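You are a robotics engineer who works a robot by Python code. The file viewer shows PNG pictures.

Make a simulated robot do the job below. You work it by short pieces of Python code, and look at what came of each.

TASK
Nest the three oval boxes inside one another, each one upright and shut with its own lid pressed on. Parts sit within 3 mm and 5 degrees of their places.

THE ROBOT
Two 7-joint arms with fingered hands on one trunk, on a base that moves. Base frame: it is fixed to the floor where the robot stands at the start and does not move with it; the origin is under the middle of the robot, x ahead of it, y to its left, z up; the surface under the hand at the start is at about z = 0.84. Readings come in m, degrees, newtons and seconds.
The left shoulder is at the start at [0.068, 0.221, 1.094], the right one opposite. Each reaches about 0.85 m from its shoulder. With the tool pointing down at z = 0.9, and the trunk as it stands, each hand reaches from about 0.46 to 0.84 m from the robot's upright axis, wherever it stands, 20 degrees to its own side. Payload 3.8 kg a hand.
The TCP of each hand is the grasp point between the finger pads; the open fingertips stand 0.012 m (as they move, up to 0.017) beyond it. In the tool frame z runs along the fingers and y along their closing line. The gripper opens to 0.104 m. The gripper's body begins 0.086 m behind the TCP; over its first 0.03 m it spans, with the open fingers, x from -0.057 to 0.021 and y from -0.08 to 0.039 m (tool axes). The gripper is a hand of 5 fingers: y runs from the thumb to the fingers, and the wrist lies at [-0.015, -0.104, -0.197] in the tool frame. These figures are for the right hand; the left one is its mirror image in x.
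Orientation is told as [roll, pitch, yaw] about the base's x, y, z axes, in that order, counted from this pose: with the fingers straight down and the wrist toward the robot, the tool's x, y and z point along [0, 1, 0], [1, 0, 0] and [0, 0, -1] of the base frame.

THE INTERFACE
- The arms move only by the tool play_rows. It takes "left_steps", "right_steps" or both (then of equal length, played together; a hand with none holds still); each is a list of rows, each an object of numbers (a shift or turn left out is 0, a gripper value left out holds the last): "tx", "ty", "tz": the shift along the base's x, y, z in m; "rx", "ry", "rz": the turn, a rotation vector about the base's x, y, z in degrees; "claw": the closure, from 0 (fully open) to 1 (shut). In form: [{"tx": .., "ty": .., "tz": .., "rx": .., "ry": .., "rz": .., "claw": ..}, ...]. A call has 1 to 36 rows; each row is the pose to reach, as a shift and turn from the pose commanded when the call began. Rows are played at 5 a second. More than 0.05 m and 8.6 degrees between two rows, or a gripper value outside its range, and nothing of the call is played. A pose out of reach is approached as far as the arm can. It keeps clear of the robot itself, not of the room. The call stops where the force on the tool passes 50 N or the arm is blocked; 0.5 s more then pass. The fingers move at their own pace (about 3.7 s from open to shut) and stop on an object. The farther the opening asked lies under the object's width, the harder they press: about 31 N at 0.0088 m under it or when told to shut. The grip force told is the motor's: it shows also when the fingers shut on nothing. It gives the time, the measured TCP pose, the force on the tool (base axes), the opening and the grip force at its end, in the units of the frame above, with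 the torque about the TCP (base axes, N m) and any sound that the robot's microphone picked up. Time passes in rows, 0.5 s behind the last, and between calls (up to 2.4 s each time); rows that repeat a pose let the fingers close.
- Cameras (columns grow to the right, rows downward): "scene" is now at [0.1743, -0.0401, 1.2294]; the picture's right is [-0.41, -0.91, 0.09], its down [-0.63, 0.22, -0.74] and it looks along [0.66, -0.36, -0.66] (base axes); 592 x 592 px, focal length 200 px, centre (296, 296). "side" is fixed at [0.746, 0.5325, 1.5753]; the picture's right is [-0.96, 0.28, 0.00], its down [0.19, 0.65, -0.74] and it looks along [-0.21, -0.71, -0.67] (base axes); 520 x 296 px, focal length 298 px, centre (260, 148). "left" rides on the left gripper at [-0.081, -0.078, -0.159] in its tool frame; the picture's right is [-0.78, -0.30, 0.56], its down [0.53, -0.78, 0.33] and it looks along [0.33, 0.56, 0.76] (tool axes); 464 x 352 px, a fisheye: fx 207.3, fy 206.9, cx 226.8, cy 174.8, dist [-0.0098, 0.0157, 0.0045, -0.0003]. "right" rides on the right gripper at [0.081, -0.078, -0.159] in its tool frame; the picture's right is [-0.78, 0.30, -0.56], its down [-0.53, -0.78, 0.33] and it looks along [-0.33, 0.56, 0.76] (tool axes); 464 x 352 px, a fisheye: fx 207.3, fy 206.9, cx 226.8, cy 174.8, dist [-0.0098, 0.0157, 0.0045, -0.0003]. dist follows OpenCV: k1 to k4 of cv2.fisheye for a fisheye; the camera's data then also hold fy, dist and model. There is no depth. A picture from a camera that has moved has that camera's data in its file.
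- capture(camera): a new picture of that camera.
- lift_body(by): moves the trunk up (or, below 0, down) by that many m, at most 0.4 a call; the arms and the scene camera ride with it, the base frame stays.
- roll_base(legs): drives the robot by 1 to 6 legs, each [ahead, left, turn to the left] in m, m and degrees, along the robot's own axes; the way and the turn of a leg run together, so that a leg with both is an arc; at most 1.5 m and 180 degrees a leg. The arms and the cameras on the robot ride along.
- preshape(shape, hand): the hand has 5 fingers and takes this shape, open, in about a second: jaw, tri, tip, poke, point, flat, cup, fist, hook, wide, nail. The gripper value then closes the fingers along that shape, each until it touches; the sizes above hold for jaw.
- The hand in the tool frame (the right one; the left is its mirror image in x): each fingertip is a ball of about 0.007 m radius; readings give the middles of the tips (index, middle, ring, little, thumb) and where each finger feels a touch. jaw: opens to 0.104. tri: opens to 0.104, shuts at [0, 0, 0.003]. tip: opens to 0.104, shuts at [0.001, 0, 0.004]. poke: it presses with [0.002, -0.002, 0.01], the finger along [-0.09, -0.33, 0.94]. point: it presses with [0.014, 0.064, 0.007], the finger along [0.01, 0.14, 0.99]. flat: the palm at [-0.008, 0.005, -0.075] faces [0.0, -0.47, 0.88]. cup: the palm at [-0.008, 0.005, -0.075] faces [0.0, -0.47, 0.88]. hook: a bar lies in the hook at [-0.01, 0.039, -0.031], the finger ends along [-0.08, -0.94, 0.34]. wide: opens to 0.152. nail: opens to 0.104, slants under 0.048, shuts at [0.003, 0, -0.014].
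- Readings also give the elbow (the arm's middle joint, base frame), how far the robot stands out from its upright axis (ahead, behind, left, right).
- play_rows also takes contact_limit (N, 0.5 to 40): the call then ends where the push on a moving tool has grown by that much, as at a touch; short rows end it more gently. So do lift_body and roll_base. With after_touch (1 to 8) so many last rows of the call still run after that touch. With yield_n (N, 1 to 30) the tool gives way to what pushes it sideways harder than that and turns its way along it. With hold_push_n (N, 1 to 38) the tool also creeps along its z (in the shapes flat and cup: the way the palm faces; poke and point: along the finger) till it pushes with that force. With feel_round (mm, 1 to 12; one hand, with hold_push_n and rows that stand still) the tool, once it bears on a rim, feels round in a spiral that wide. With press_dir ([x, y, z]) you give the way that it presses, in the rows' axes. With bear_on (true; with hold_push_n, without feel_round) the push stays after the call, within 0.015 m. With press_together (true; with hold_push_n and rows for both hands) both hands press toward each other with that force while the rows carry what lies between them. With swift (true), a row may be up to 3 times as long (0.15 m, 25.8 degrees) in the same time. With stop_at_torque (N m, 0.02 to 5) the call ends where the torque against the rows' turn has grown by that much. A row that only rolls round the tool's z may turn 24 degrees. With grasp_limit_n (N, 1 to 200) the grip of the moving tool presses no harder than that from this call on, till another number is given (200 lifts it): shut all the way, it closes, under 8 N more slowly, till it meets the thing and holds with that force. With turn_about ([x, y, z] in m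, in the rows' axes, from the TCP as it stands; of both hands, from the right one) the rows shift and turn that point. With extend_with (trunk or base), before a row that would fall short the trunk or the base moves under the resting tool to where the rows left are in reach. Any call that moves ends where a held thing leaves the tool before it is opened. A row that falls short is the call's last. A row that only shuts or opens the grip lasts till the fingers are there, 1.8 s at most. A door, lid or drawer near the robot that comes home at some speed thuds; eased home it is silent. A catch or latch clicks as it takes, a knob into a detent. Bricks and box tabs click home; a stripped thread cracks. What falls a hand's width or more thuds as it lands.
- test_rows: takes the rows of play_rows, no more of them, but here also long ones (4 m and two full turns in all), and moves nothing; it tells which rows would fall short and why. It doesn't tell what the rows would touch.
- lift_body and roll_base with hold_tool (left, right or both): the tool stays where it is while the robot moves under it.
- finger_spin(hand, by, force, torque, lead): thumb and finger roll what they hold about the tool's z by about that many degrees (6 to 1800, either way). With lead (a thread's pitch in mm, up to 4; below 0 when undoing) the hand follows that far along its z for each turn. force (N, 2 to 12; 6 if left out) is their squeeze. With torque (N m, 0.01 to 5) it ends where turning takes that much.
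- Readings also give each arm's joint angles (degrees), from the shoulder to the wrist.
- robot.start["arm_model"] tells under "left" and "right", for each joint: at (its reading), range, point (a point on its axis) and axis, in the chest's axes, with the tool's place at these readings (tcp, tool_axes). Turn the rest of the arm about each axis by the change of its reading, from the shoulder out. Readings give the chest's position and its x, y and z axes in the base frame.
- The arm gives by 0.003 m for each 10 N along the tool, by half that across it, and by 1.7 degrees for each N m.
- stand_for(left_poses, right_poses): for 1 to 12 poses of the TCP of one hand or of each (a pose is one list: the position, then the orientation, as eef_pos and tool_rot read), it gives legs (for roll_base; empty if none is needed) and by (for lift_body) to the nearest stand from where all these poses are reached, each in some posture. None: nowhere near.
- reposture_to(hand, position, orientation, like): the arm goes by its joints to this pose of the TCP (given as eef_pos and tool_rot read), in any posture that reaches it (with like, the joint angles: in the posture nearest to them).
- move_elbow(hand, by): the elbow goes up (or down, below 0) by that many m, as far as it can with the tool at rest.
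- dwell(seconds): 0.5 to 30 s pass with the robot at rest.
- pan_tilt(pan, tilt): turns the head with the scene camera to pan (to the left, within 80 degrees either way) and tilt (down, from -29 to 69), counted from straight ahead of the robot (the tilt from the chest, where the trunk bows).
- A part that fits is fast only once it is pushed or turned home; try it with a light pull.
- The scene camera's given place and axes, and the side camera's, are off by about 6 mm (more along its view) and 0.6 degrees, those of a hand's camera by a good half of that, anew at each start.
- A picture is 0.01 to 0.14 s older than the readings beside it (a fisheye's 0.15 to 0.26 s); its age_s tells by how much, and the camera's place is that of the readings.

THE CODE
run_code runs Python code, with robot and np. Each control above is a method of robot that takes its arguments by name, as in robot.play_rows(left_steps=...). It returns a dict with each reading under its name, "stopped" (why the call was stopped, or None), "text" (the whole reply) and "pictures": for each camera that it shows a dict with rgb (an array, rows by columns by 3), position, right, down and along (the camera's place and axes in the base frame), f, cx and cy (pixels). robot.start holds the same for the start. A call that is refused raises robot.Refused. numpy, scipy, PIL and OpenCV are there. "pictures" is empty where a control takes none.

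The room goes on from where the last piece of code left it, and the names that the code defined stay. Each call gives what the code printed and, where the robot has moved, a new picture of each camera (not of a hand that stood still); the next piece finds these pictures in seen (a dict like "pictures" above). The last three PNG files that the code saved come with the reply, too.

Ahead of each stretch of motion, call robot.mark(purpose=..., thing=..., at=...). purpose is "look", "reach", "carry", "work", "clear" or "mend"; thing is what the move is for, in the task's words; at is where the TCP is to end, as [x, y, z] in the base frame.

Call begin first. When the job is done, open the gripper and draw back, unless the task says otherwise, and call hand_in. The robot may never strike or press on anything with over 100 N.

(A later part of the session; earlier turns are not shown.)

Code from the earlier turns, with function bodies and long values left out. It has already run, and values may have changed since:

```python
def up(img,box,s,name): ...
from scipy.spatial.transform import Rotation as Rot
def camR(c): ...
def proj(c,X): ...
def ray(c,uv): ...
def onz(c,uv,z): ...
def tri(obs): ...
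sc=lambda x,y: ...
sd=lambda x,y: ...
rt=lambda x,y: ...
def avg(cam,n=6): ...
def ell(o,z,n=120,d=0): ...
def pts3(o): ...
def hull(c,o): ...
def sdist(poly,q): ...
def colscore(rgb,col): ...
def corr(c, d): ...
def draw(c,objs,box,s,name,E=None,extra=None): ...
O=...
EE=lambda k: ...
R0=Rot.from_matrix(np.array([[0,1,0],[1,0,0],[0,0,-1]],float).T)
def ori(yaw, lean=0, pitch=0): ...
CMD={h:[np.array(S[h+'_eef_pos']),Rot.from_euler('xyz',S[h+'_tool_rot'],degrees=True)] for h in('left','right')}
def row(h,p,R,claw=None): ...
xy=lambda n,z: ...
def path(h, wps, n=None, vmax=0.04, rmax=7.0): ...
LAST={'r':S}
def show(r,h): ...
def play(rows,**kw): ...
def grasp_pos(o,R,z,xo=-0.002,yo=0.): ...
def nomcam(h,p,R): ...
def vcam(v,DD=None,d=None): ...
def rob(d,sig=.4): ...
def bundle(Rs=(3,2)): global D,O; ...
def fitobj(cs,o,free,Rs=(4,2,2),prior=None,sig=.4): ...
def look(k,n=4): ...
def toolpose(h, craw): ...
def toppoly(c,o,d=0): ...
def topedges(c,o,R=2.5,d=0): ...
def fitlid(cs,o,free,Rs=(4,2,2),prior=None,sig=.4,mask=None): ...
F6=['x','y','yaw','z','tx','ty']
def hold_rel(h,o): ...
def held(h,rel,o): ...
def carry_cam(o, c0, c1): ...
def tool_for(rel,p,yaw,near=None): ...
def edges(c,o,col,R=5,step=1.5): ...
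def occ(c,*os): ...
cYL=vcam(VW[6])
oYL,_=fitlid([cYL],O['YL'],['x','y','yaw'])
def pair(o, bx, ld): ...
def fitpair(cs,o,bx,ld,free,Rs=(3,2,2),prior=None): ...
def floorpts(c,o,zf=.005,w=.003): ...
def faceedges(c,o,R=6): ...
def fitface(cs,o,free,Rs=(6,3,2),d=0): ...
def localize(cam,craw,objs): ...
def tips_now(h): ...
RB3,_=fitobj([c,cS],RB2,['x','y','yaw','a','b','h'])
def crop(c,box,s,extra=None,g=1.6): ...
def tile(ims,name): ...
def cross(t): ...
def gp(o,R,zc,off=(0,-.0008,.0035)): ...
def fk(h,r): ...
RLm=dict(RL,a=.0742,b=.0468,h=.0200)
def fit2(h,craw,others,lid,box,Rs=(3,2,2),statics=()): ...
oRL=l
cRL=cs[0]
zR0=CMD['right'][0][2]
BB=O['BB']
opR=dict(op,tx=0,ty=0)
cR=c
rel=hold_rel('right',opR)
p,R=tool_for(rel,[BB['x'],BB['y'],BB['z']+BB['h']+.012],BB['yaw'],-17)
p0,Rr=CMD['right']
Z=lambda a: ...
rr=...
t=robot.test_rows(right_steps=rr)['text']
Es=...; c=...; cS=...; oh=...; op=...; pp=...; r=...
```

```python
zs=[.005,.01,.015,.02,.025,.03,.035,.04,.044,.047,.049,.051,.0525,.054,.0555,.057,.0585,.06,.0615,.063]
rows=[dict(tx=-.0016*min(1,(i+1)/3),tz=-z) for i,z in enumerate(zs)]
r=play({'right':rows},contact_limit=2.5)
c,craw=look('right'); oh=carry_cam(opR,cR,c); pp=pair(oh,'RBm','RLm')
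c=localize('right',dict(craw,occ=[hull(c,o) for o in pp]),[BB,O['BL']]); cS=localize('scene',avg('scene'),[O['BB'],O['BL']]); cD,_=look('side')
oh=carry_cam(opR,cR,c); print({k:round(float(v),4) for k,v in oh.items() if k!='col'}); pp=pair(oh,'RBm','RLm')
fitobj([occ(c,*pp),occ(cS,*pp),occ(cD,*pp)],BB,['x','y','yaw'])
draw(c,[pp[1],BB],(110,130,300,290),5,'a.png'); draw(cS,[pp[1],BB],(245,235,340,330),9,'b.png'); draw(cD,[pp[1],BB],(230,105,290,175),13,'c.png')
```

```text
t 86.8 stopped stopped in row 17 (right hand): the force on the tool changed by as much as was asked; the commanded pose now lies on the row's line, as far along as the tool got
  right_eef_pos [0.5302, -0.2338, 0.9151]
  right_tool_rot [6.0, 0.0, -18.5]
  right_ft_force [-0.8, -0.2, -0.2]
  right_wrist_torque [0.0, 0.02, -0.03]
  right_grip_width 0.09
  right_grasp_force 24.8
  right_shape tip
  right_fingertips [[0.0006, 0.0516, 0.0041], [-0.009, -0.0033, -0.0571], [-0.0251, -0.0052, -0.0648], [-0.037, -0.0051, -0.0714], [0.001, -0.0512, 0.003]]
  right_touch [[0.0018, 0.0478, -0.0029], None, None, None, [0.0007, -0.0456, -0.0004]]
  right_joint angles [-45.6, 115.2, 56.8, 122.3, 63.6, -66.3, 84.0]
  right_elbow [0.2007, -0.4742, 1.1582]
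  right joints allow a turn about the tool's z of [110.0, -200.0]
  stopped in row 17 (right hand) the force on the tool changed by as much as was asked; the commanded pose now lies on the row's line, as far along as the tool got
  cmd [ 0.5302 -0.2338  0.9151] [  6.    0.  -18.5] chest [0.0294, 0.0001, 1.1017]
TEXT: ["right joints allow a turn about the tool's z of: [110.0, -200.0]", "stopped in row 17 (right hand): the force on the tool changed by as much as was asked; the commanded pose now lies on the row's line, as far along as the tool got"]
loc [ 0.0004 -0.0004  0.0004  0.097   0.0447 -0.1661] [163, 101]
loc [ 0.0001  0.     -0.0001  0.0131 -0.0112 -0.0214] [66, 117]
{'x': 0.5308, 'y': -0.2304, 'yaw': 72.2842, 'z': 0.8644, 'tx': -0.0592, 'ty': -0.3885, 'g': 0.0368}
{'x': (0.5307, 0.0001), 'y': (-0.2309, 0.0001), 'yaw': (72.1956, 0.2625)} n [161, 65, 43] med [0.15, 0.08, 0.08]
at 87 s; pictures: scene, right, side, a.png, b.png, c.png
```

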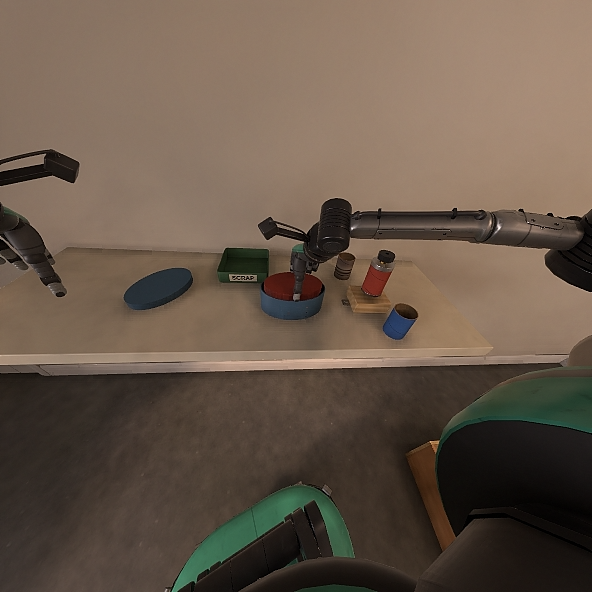

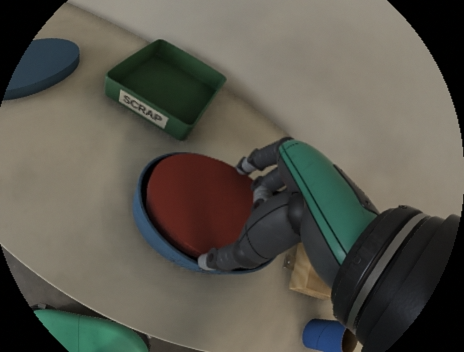

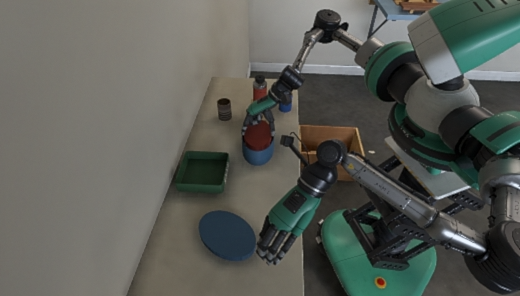

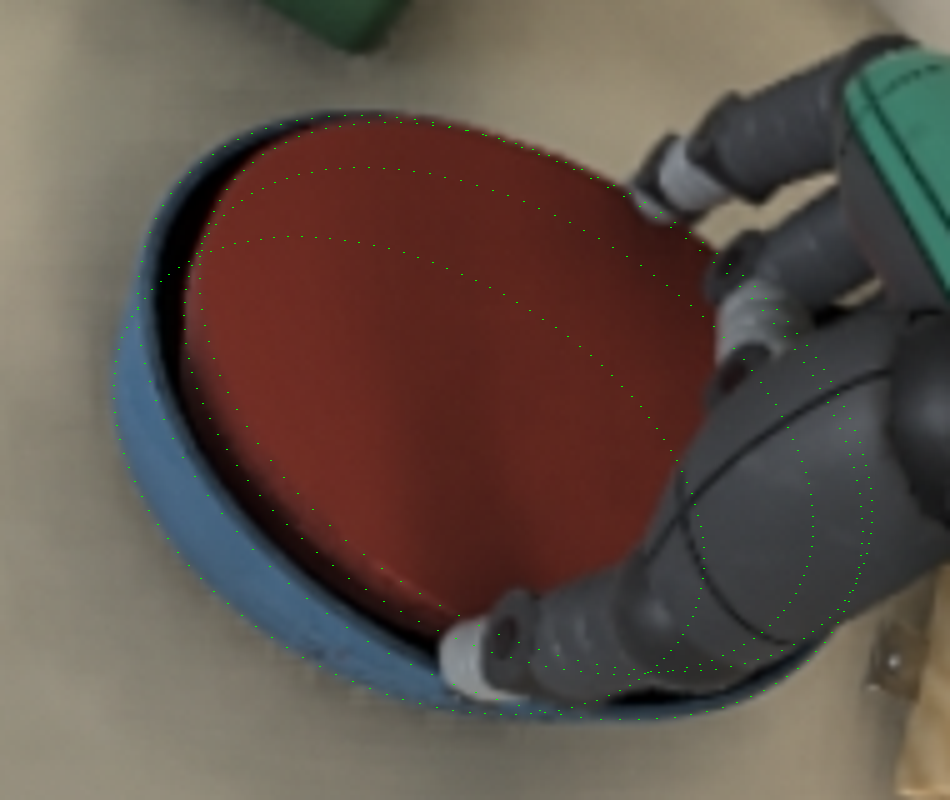

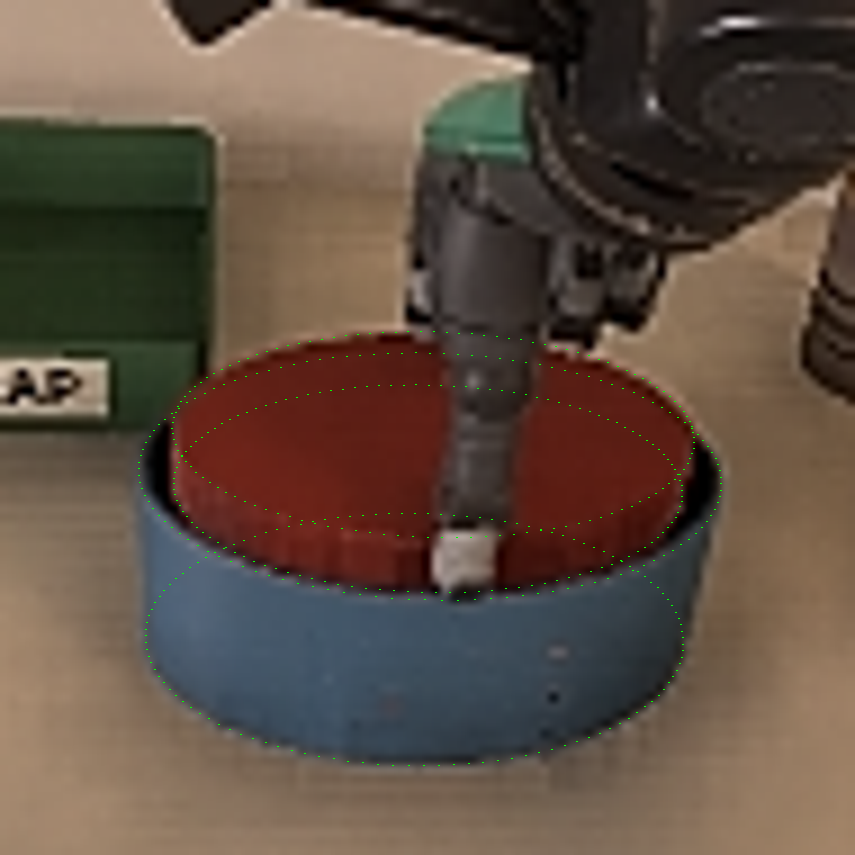

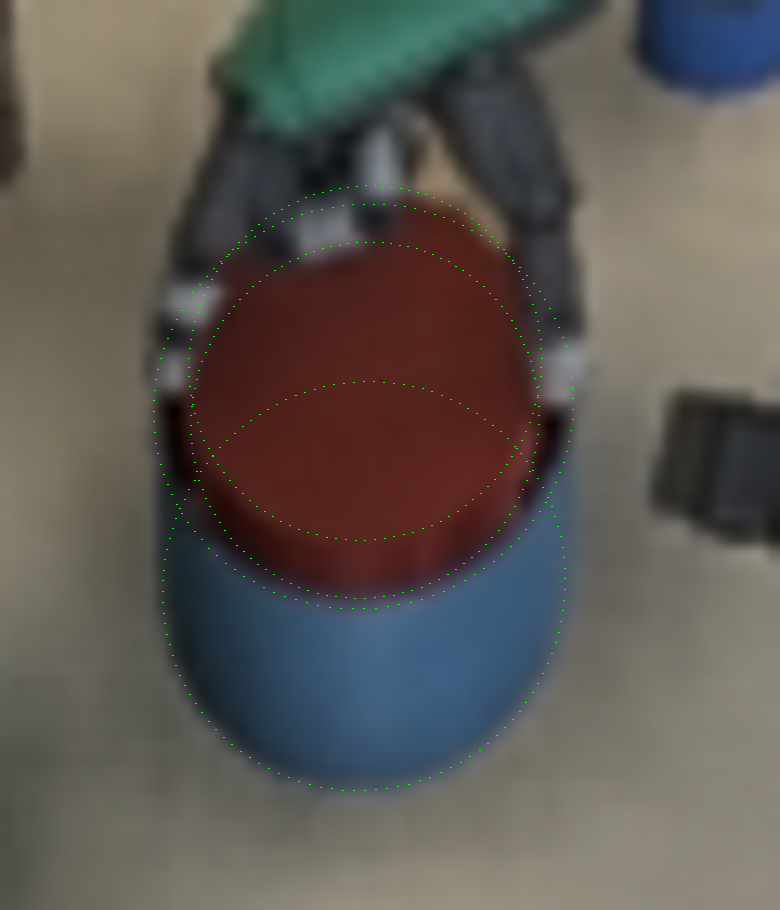

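```python
robot.mark(purpose='clear',thing='shut middle red box',at=[.530,-.234,.95])
rows=[dict(tz=.0013),dict(tz=.0013),dict(tz=.0013,claw=0.),dict(tz=.004),dict(tz=.012),dict(tz=.024),dict(tz=.034)]
r=play({'right':rows})
c,craw=look('right'); c=localize('right',craw,[BB,O['BL']]); cS=localize('scene',avg('scene'),[O['BL']]); cD,_=look('side')
BB2,_=fitobj([c,cS,cD],BB,['x','y','yaw'])
lr=dict(RLm,x=BB['x'],y=BB['y'],yaw=BB['yaw'],z=.8815)
fitface([c],lr,['x','y','yaw']); lr2,Es=fitface([c,cS,cD],lr,['x','y','yaw','z','a','b'])
draw(c,[lr2,BB2],(110,130,300,290),5,'a.png',Es[0]); draw(cS,[lr2,BB2],(245,235,340,330),9,'b.png',Es[1]); draw(cD,[lr2,BB2],(230,105,290,175),13,'c.png',Es[2])
```

```text
t 90.5 stopped None
  right_eef_pos [0.5283, -0.2332, 0.9492]
  right_tool_rot [6.1, 0.0, -18.5]
  right_ft_force [-0.9, -0.6, 0.0]
  right_wrist_torque [-0.01, 0.0, 0.04]
  right_grip_width 0.0967
  right_grasp_force 0.0
  right_shape tip
  right_fingertips [[0.001, 0.0579, 0.0023], [-0.0094, -0.0035, -0.0486], [-0.0247, -0.0066, -0.0562], [-0.037, -0.0076, -0.0617], [0.0, -0.0597, 0.0016]]
  right_joint angles [-41.7, 115.2, 58.5, 121.8, 68.6, -69.1, 80.9]
  right_elbow [0.1963, -0.4754, 1.1706]
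  right joints allow a turn about the tool's z of [110.0, -190.0]
  cmd [ 0.5302 -0.2338  0.9491] [  6.    0.  -18.5] chest [0.0293, 0.0, 1.1017]
TEXT: ["right joints allow a turn about the tool's z of: [110.0, -190.0]"]
loc [-0.0009 -0.      0.0004  0.0157 -0.1206 -0.0624] [174, 110]
loc [ 0.0001  0.0001 -0.0001 -0.0065 -0.0104  0.0049] [117]
{'x': (0.5308, 0.0001), 'y': (-0.231, 0.0001), 'yaw': (72.7795, 0.2976)} n [176, 87, 43] med [0.17, 0.13, 0.08]
{'x': (0.5279, 0.0002), 'y': (-0.2307, 0.0002), 'yaw': (73.7486, 0.4751)} n [62]
{'x': (0.5276, 0.0005), 'y': (-0.2316, 0.0004), 'yaw': (73.2884, 0.6452), 'z': (0.8809, 0.0007), 'a': (0.0751, 0.0004), 'b': (0.0472, 0.0004)} n [61, 51, 35]
at 92 s; pictures: scene, right, side, a.png, b.png, c.png
```

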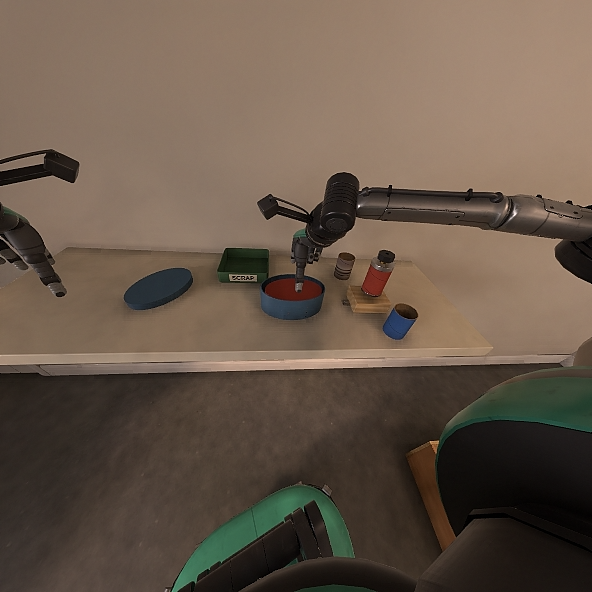

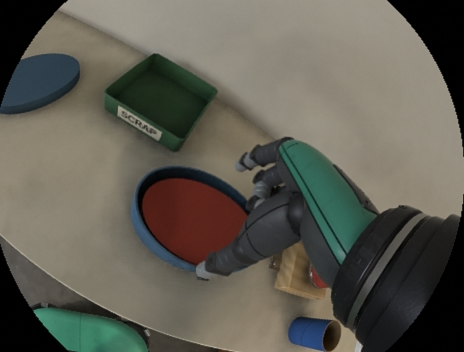

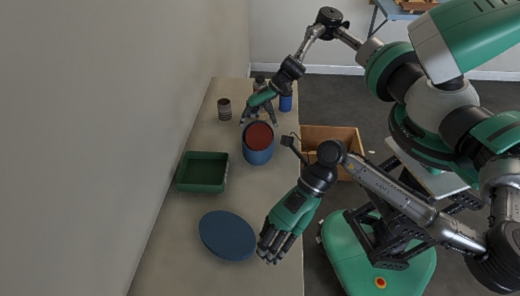

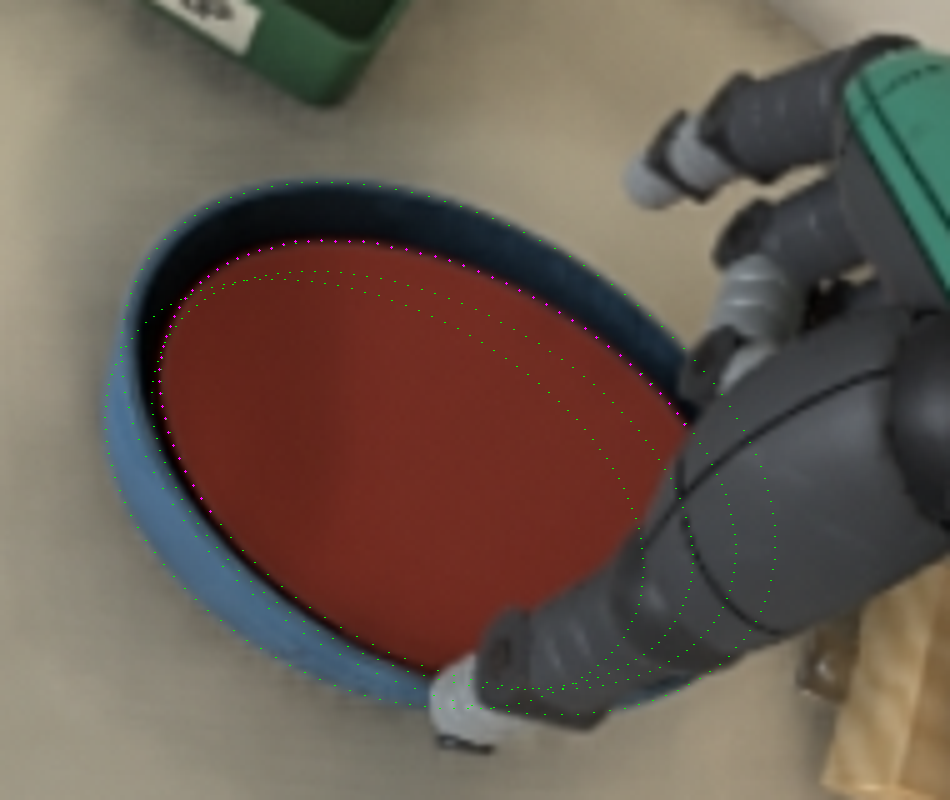

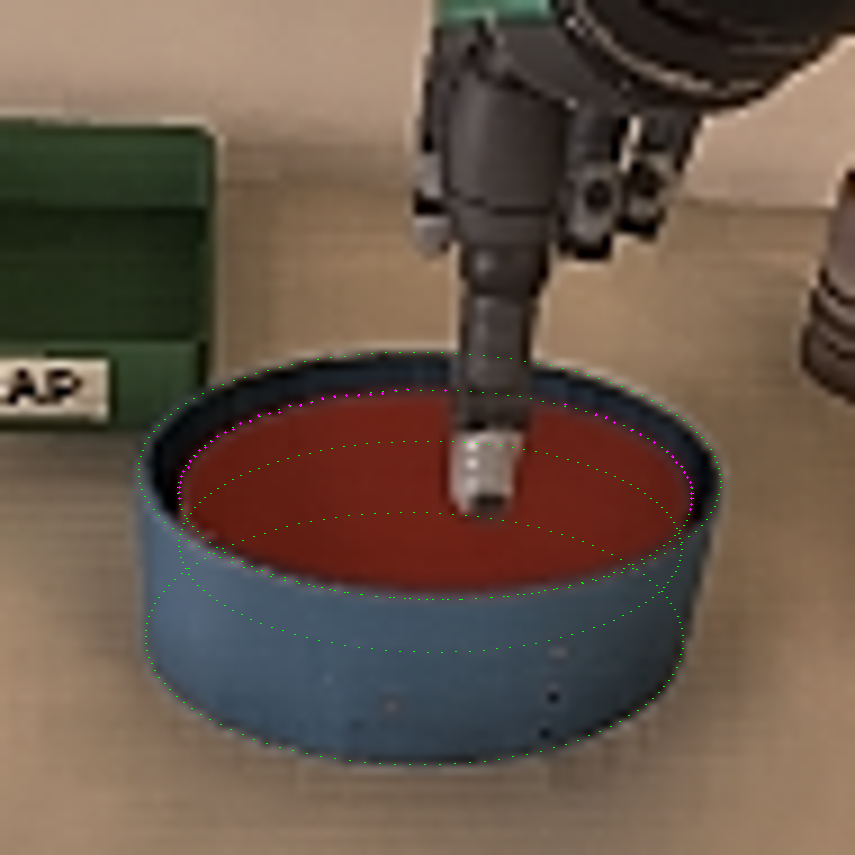

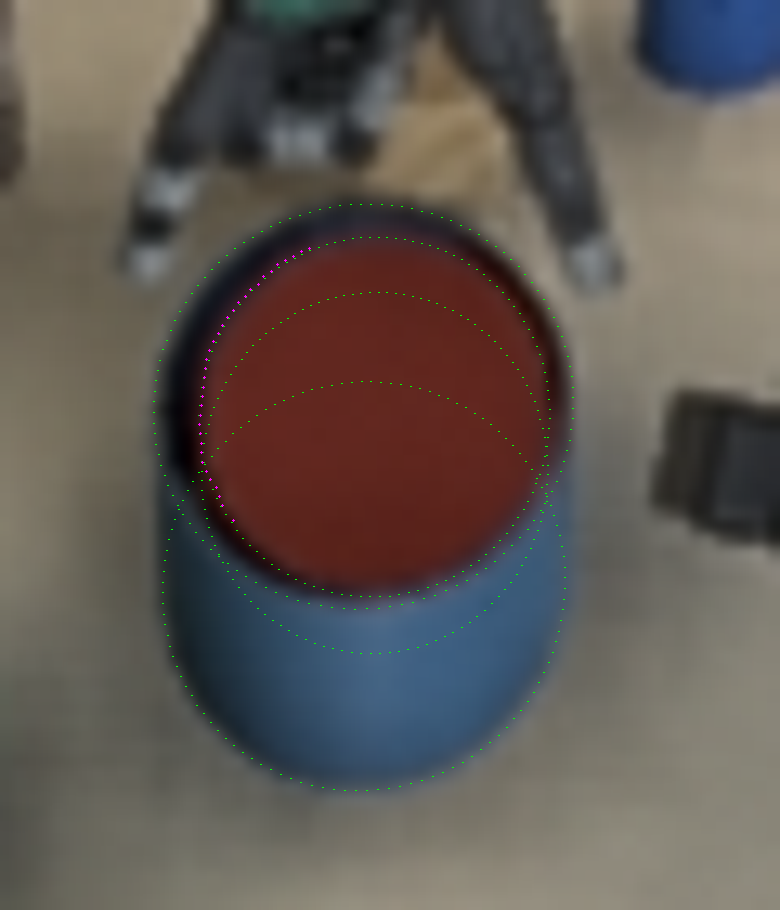

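```python
u=np.array([np.cos(np.radians(-17.6)),np.sin(np.radians(-17.6)),0]); w=np.array([-u[1],u[0],0]); cB=np.array([BB['x'],BB['y'],0])
print('offset minor, major',(np.array([lr2['x'],lr2['y'],0])-cB)@u,(np.array([lr2['x'],lr2['y'],0])-cB)@w)
Rn=ori(-17.6,0,-7); th=np.array([0,-.051,.0033])
pn=cB-.0435*u-.001*w+[0,0,.9175]-(Rn*R0).apply(th)
CMD['right'][0]=np.array([.5295,-.2335,.9492])
robot.mark(purpose='mend',thing='shut middle red box',at=[float(x) for x in pn+.003*u-[0,0,.01]])
r=play({'right':path('right',[(pn,Rn,.15)],vmax=.012,rmax=4)})
def tipbase(c,t):
    # tool point -> base, through the hand camera
    Rt=Rot.from_matrix(camR(c).T)*MR.inv(); return np.array(c['position'])+Rt.apply(np.array(t)-MP)
Rt0=ori(48.55)*R0; MR=Rt0.inv()*Rot.from_matrix(camR(cYL).T)
MP=Rt0.inv().apply(np.array(cYL['position'])-[oYL['x'],oYL['y'],oYL['z']])+[.0005,-.0013,.0174]; print(MP)
c,craw=look('right'); c=localize('right',craw,[BB,O['BL']]); cD,_=look('side',6); cS=localize('scene',avg('scene'),[O['BL']])
X=tipbase(c,r['right_fingertips'][4]); X2=np.array(r['right_eef_pos'])+(Rn*R0).apply(r['right_fingertips'][4]); print('thumb',(X-cB)@u,(X-cB)@w,X[2],'|',(X2-cB)@u,(X2-cB)@w,X2[2])
l5,_=fitface([c,cS,cD],lr2,['x','y','yaw']); print((np.array([l5['x'],l5['y'],0])-cB)@u,(np.array([l5['x'],l5['y'],0])-cB)@w)
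tile([crop(c,(170,235,230,295),12,[X]),crop(cD,(235,115,285,165),15,[X])],'a.png')
```

```text
offset minor, major -0.0028523494016741637 -0.0014561354779472166
t 92.9 stopped None
  right_eef_pos [0.5374, -0.2363, 0.9268]
  right_tool_rot [-0.2, -6.8, -17.2]
  right_ft_force [0.1, 0.3, -0.7]
  right_wrist_torque [0.03, 0.0, -0.02]
  right_grip_width 0.0907
  right_grasp_force 0.1
  right_shape tip
  right_fingertips [[-0.0002, 0.0507, 0.0048], [-0.0088, -0.0043, -0.0469], [-0.0249, -0.0068, -0.0556], [-0.036, -0.0086, -0.062], [-0.0003, -0.0507, 0.0046]]
  right_joint angles [-43.6, 118.8, 54.9, 124.2, 56.3, -70.5, 86.8]
  right_elbow [0.2126, -0.4674, 1.1709]
  right joints allow a turn about the tool's z of [100.0, -200.0]
  cmd [ 0.5368 -0.234   0.927 ] [ -0.   -7.  -17.6] chest [0.0294, 0.0, 1.1017]
TEXT: ["right joints allow a turn about the tool's z of: [100.0, -200.0]"]
[ 0.0808 -0.0825 -0.1599]
loc [ 0.     -0.0009  0.0009  0.1172  0.0112 -0.0458] [243, 85]
loc [ 0.0001  0.0001 -0.0001 -0.0076 -0.0094  0.004 ] [117]
thumb -0.04107713341114238 -0.002174231064929023 0.9167626765797188 | -0.04181386056767364 -0.003310594716471363 0.9160555119918089
{'x': (0.5274, 0.0001), 'y': (-0.232, 0.0002), 'yaw': (73.2292, 0.3045)} n [82, 55, 38]
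-0.002911594049564586 -0.001913123475768113
at 93 s; pictures: scene, right, side, a.png
```

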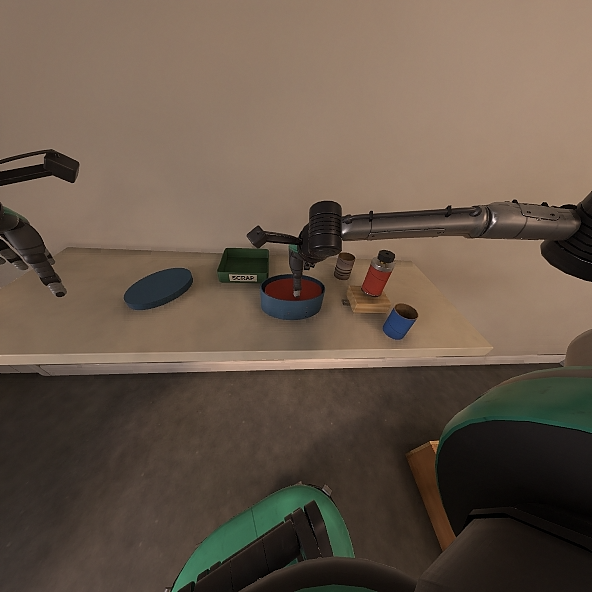

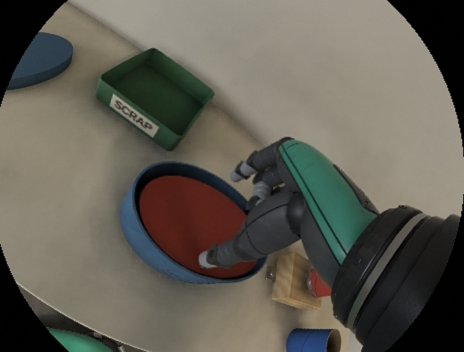

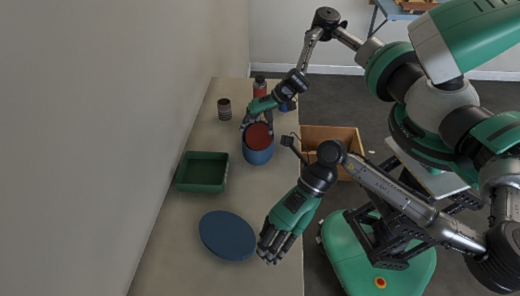

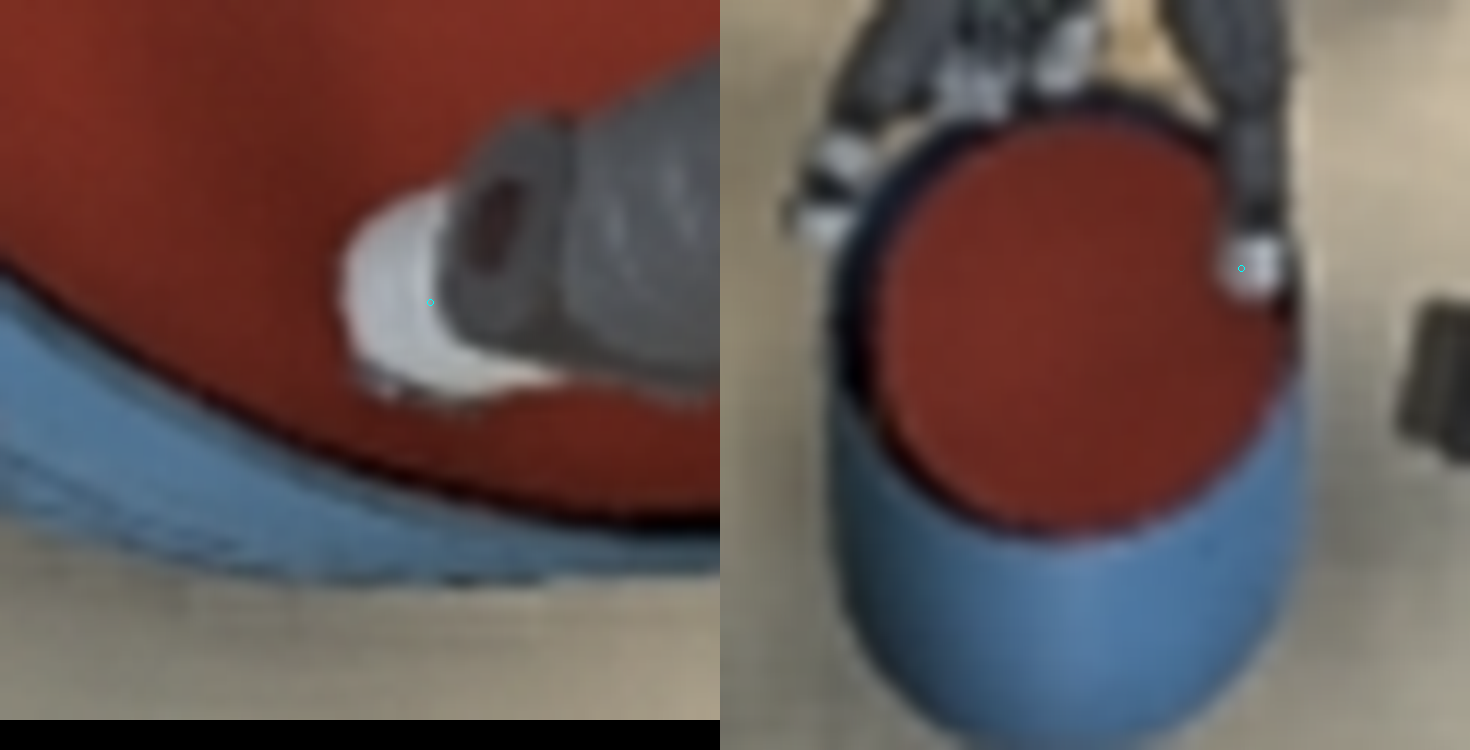

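```python
def uv(du,dz,dw=0.,**k):
    d=du*u+dw*w; return dict(tx=float(d[0]),ty=float(d[1]),tz=float(dz),**k)
rows=[uv(-.001,-.0025),uv(-.002,-.0045),uv(-.003,-.0058),uv(-.0035,-.0068)]+[uv(-.0035,-.0068-.001*i) for i in range(1,9)]
r=play({'right':rows},contact_limit=3)
def state():
    global c,cS,cD,BB2,l5
    r=LAST['r']; c,craw=look('right'); cS=localize('scene',avg('scene'),[O['BL']]); cD,_=look('side',6)
    b,_=fitobj([cS,cD],BB,['x','y','yaw']); c=localize('right',craw,[b,O['BL']]); BB2,_=fitobj([c,cS,cD],b,['x','y','yaw']); cb=np.array([BB2['x'],BB2['y'],0])
    X=tipbase(c,r['right_fingertips'][4]); print('thumb',(X-cb)@u,(X-cb)@w,X[2])
    l5,_=fitface([c,cS,cD],l5,['x','y','yaw']); d=np.array([l5['x'],l5['y'],0])-cb; print('red in blue',d@u,d@w,l5['yaw']-BB2['yaw'])
    tile([crop(c,(120,150,270,295),6,[X]),crop(cD,(235,115,285,165),15,[X])],'a.png')
state()
```

```text
t 95.7 stopped stopped in row 12 (right hand): the force on the tool changed by as much as was asked; the commanded pose now lies on the row's line, as far along as the tool got
  right_eef_pos [0.5321, -0.2329, 0.916]
  right_tool_rot [-0.1, -6.7, -17.2]
  right_ft_force [1.3, -0.2, 0.7]
  right_wrist_torque [-0.02, 0.05, 0.01]
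  right_grip_width 0.0909
  right_grasp_force 0.1
  right_shape tip
  right_fingertips [[0.0001, 0.0509, 0.0042], [-0.009, -0.0023, -0.0468], [-0.0249, -0.0068, -0.0556], [-0.036, -0.0086, -0.062], [0.0002, -0.0532, 0.0029]]
  right_touch [None, None, None, None, [0.0018, -0.0581, 0.0062]]
  right_joint angles [-44.4, 118.9, 54.1, 125.1, 54.7, -70.2, 88.5]
  right_elbow [0.2091, -0.4648, 1.1728]
  right joints allow a turn about the tool's z of [100.0, -200.0]
  stopped in row 12 (right hand) the force on the tool changed by as much as was asked; the commanded pose now lies on the row's line, as far along as the tool got
  cmd [ 0.5321 -0.2329  0.916 ] [ -0.1  -6.7 -17.2] chest [0.0295, 0.0, 1.1017]
TEXT: ["right joints allow a turn about the tool's z of: [100.0, -200.0]", "stopped in row 12 (right hand): the force on the tool changed by as much as was asked; the commanded pose now lies on the row's line, as far along as the tool got"]
loc [ 0.0001  0.0001 -0.0001 -0.0015 -0.0115  0.0117] [117]
{'x': (0.5272, 0.0004), 'y': (-0.23, 0.0004), 'yaw': (71.7963, 0.912)} n [92, 45] med [0.11, 0.13]
loc [ 0.0001  0.0006  0.0004 -0.0312 -0.059  -0.0613] [246, 83]
{'x': (0.5272, 0.0001), 'y': (-0.2299, 0.0001), 'yaw': (71.9864, 0.2226)} n [246, 91, 44] med [0.24, 0.11, 0.15]
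thumb -0.04496954790023138 -0.00042008494607521945 0.9080086654452038
{'x': (0.5243, 0.0001), 'y': (-0.231, 0.0002), 'yaw': (72.6401, 0.3179)} n [71, 49, 32]
red in blue -0.002468108122887016 -0.0019495731645959515 0.6536389837845462
at 96 s; pictures: scene, right, side, a.png
```

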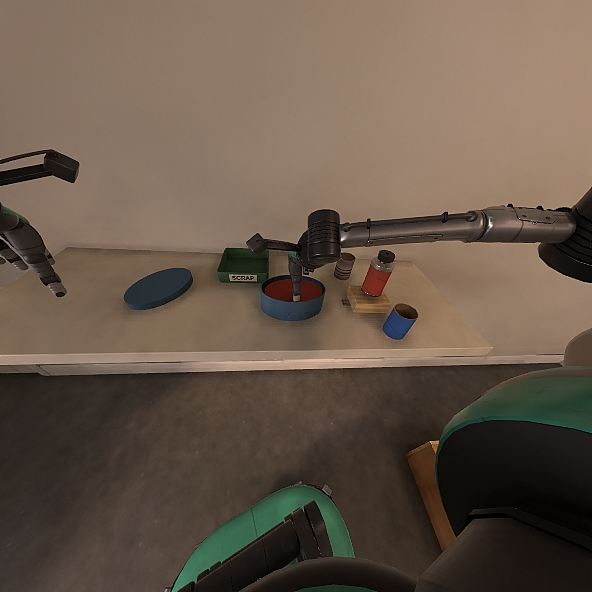

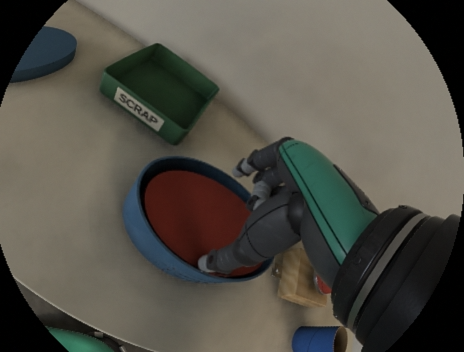

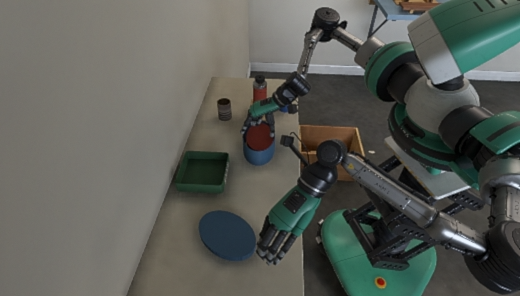

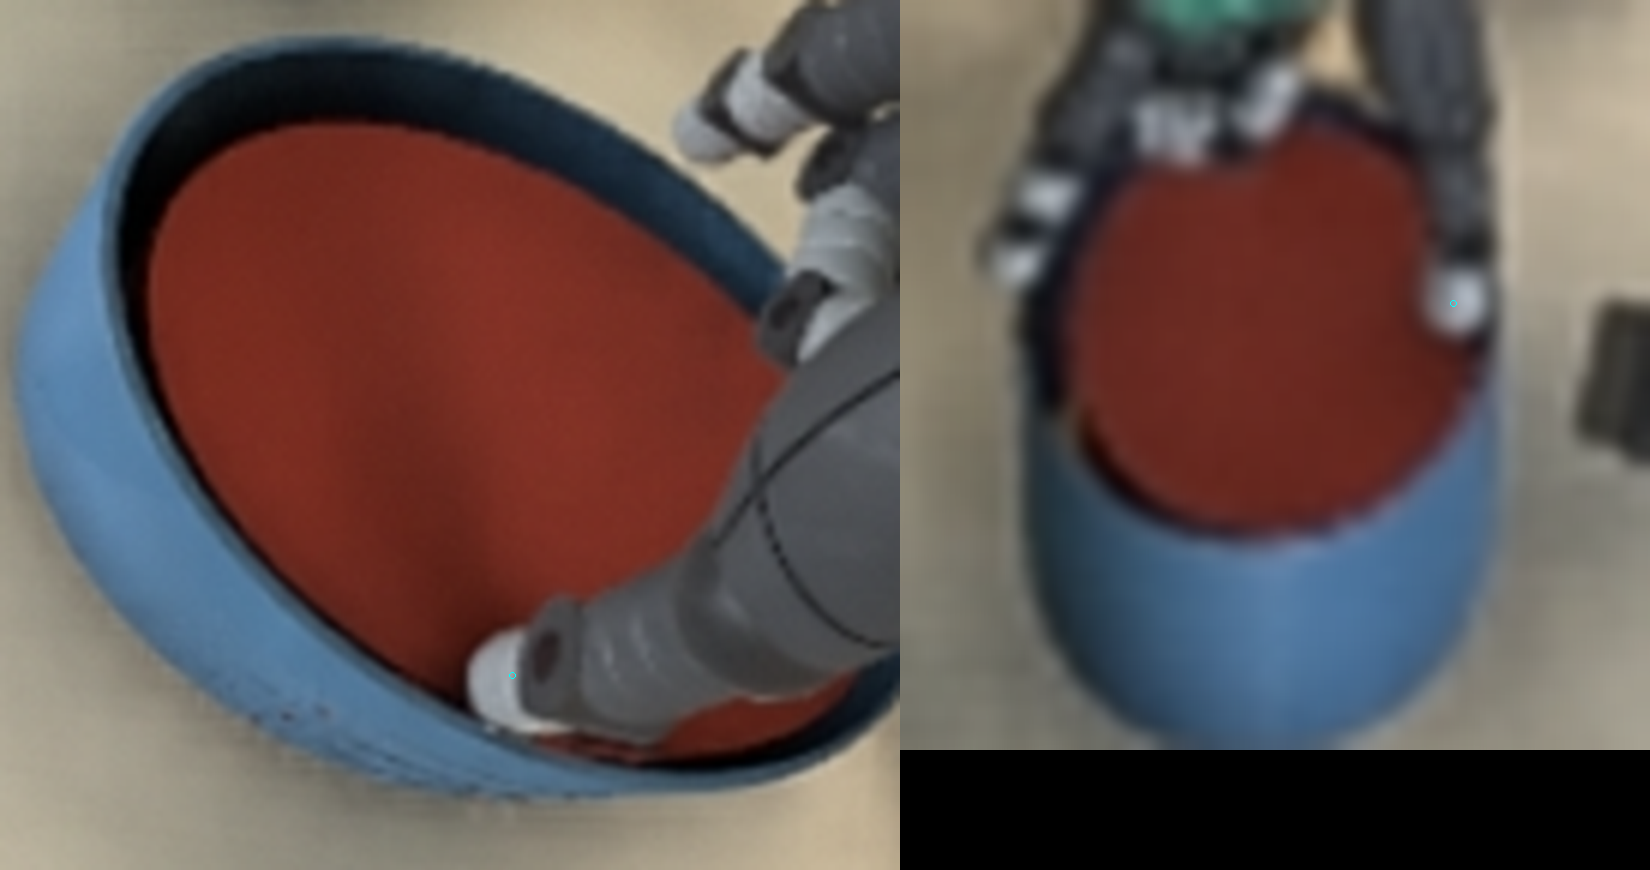

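```python
r=play({'right':[uv(0,-.0006)]+[uv(.00085*i,-.0006,.0004*i) for i in(1,2,3,4)]})
state()
```

```text
t 97.2 stopped None
  right_eef_pos [0.5361, -0.2335, 0.915]
  right_tool_rot [-0.1, -6.6, -17.1]
  right_ft_force [-1.5, 0.2, 1.5]
  right_wrist_torque [0.02, 0.14, 0.03]
  right_grip_width 0.0898
  right_grasp_force 0.0
  right_shape tip
  right_fingertips [[0.0001, 0.0509, 0.0042], [-0.009, -0.0023, -0.0468], [-0.0249, -0.0068, -0.0556], [-0.036, -0.0086, -0.062], [-0.001, -0.0553, 0.0018]]
  right_touch [None, None, None, None, [-0.0033, -0.0568, 0.0091]]
  right_joint angles [-44.7, 119.4, 54.0, 124.2, 54.9, -69.7, 88.4]
  right_elbow [0.2145, -0.4631, 1.1696]
  right joints allow a turn about the tool's z of [100.0, -200.0]
  cmd [ 0.5358 -0.2324  0.9154] [ -0.1  -6.7 -17.2] chest [0.029, 0.0002, 1.1018]
TEXT: ["right joints allow a turn about the tool's z of: [100.0, -200.0]"]
loc [ 0.0001  0.0001 -0.0001  0.0039 -0.0034  0.0148] [117]
{'x': (0.5272, 0.0004), 'y': (-0.23, 0.0004), 'yaw': (71.5937, 0.8869)} n [91, 44] med [0.09, 0.12]
loc [-0.0003 -0.0004 -0.0004  0.0763 -0.1032  0.0441] [248, 83]
{'x': (0.5272, 0.0001), 'y': (-0.2302, 0.0001), 'yaw': (72.2009, 0.2259)} n [248, 89, 44] med [0.23, 0.09, 0.16]
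thumb -0.044293726892504055 -0.001091552034795812 0.9075573352675558
{'x': (0.5243, 0.0001), 'y': (-0.2313, 0.0002), 'yaw': (72.7227, 0.3111)} n [72, 52, 32]
red in blue -0.00248237151865714 -0.0019640684129277777 0.5217155526706279
at 97 s; pictures: scene, right, side, a.png
```

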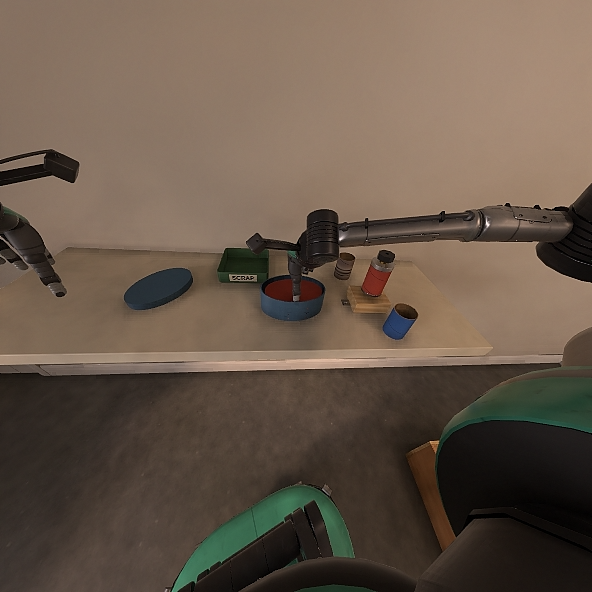

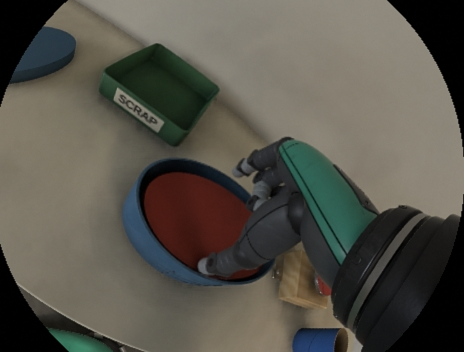

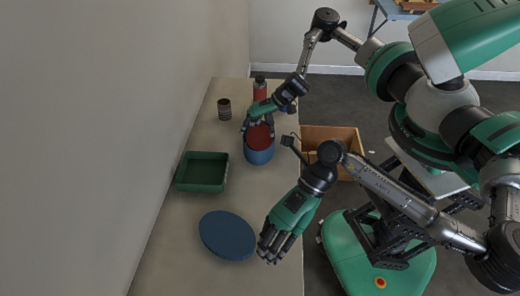

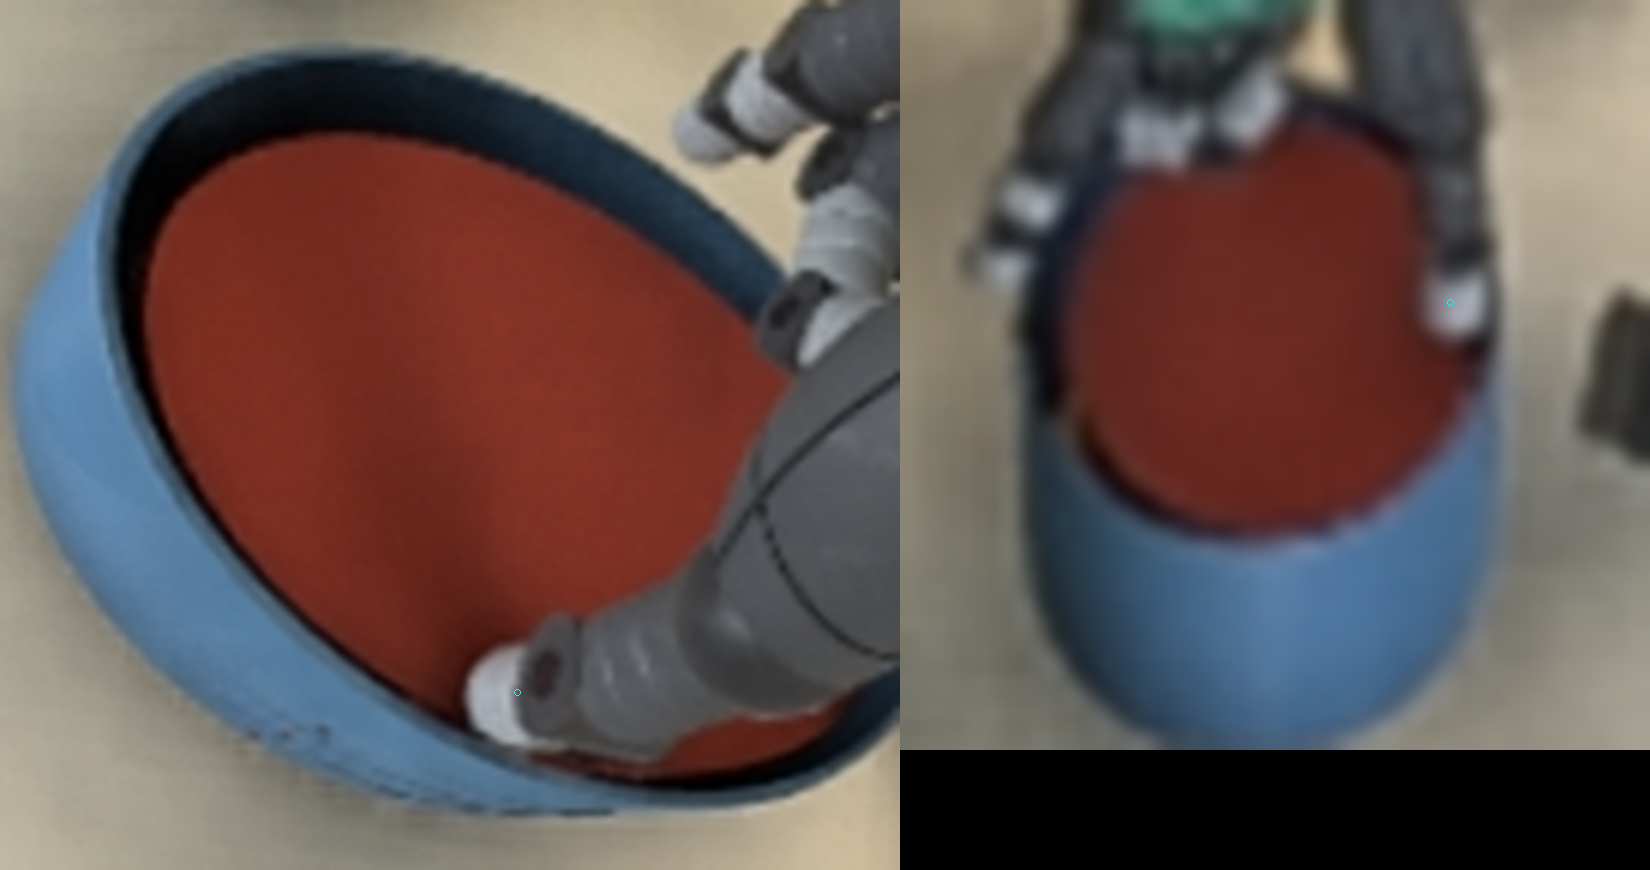

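```python
r=play({'right':[uv(.0009*i,-.0001*i,.0003*i) for i in(1,2,3)]})
state()
```

```text
t 98.1 stopped None
  right_eef_pos [0.5396, -0.2322, 0.916]
  right_tool_rot [-0.1, -6.6, -17.1]
  right_ft_force [-1.5, 0.6, 2.5]
  right_wrist_torque [0.05, 0.14, -0.02]
  right_grip_width 0.0907
  right_grasp_force 0.1
  right_shape tip
  right_fingertips [[0.0001, 0.0509, 0.0042], [-0.009, -0.0023, -0.0468], [-0.0249, -0.0068, -0.0556], [-0.036, -0.0086, -0.062], [0.0008, -0.0501, 0.0027]]
  right_touch [None, None, None, None, [-0.0003, -0.0535, 0.0098]]
  right_joint angles [-44.9, 120.0, 54.1, 123.5, 55.1, -69.4, 88.3]
  right_elbow [0.2152, -0.4646, 1.1714]
  right joints allow a turn about the tool's z of [100.0, -190.0]
  cmd [ 0.5387 -0.2324  0.9151] [ -0.1  -6.7 -17.2] chest [0.0289, 0.0002, 1.1018]
TEXT: ["right joints allow a turn about the tool's z of: [100.0, -190.0]"]
loc [ 0.0001  0.0001 -0.0001  0.0025 -0.007   0.0126] [116]
{'x': (0.5277, 0.0004), 'y': (-0.2301, 0.0005), 'yaw': (71.5685, 1.072)} n [70, 49] med [0.12, 0.15]
loc [-0.0001 -0.0006  0.0008  0.1541 -0.0205 -0.0901] [250, 84]
{'x': (0.5277, 0.0001), 'y': (-0.2301, 0.0001), 'yaw': (71.8469, 0.2289)} n [250, 70, 49] med [0.23, 0.12, 0.16]
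thumb -0.03669742704896582 0.0024711820361466106 0.9076598366410019
{'x': (0.5309, 0.0002), 'y': (-0.2311, 0.0002), 'yaw': (72.0728, 0.3251)} n [74, 65, 19]
red in blue 0.0033404811183323432 2.8338635615771525e-06 0.2258297771203246
at 98 s; pictures: scene, side, a.png
```

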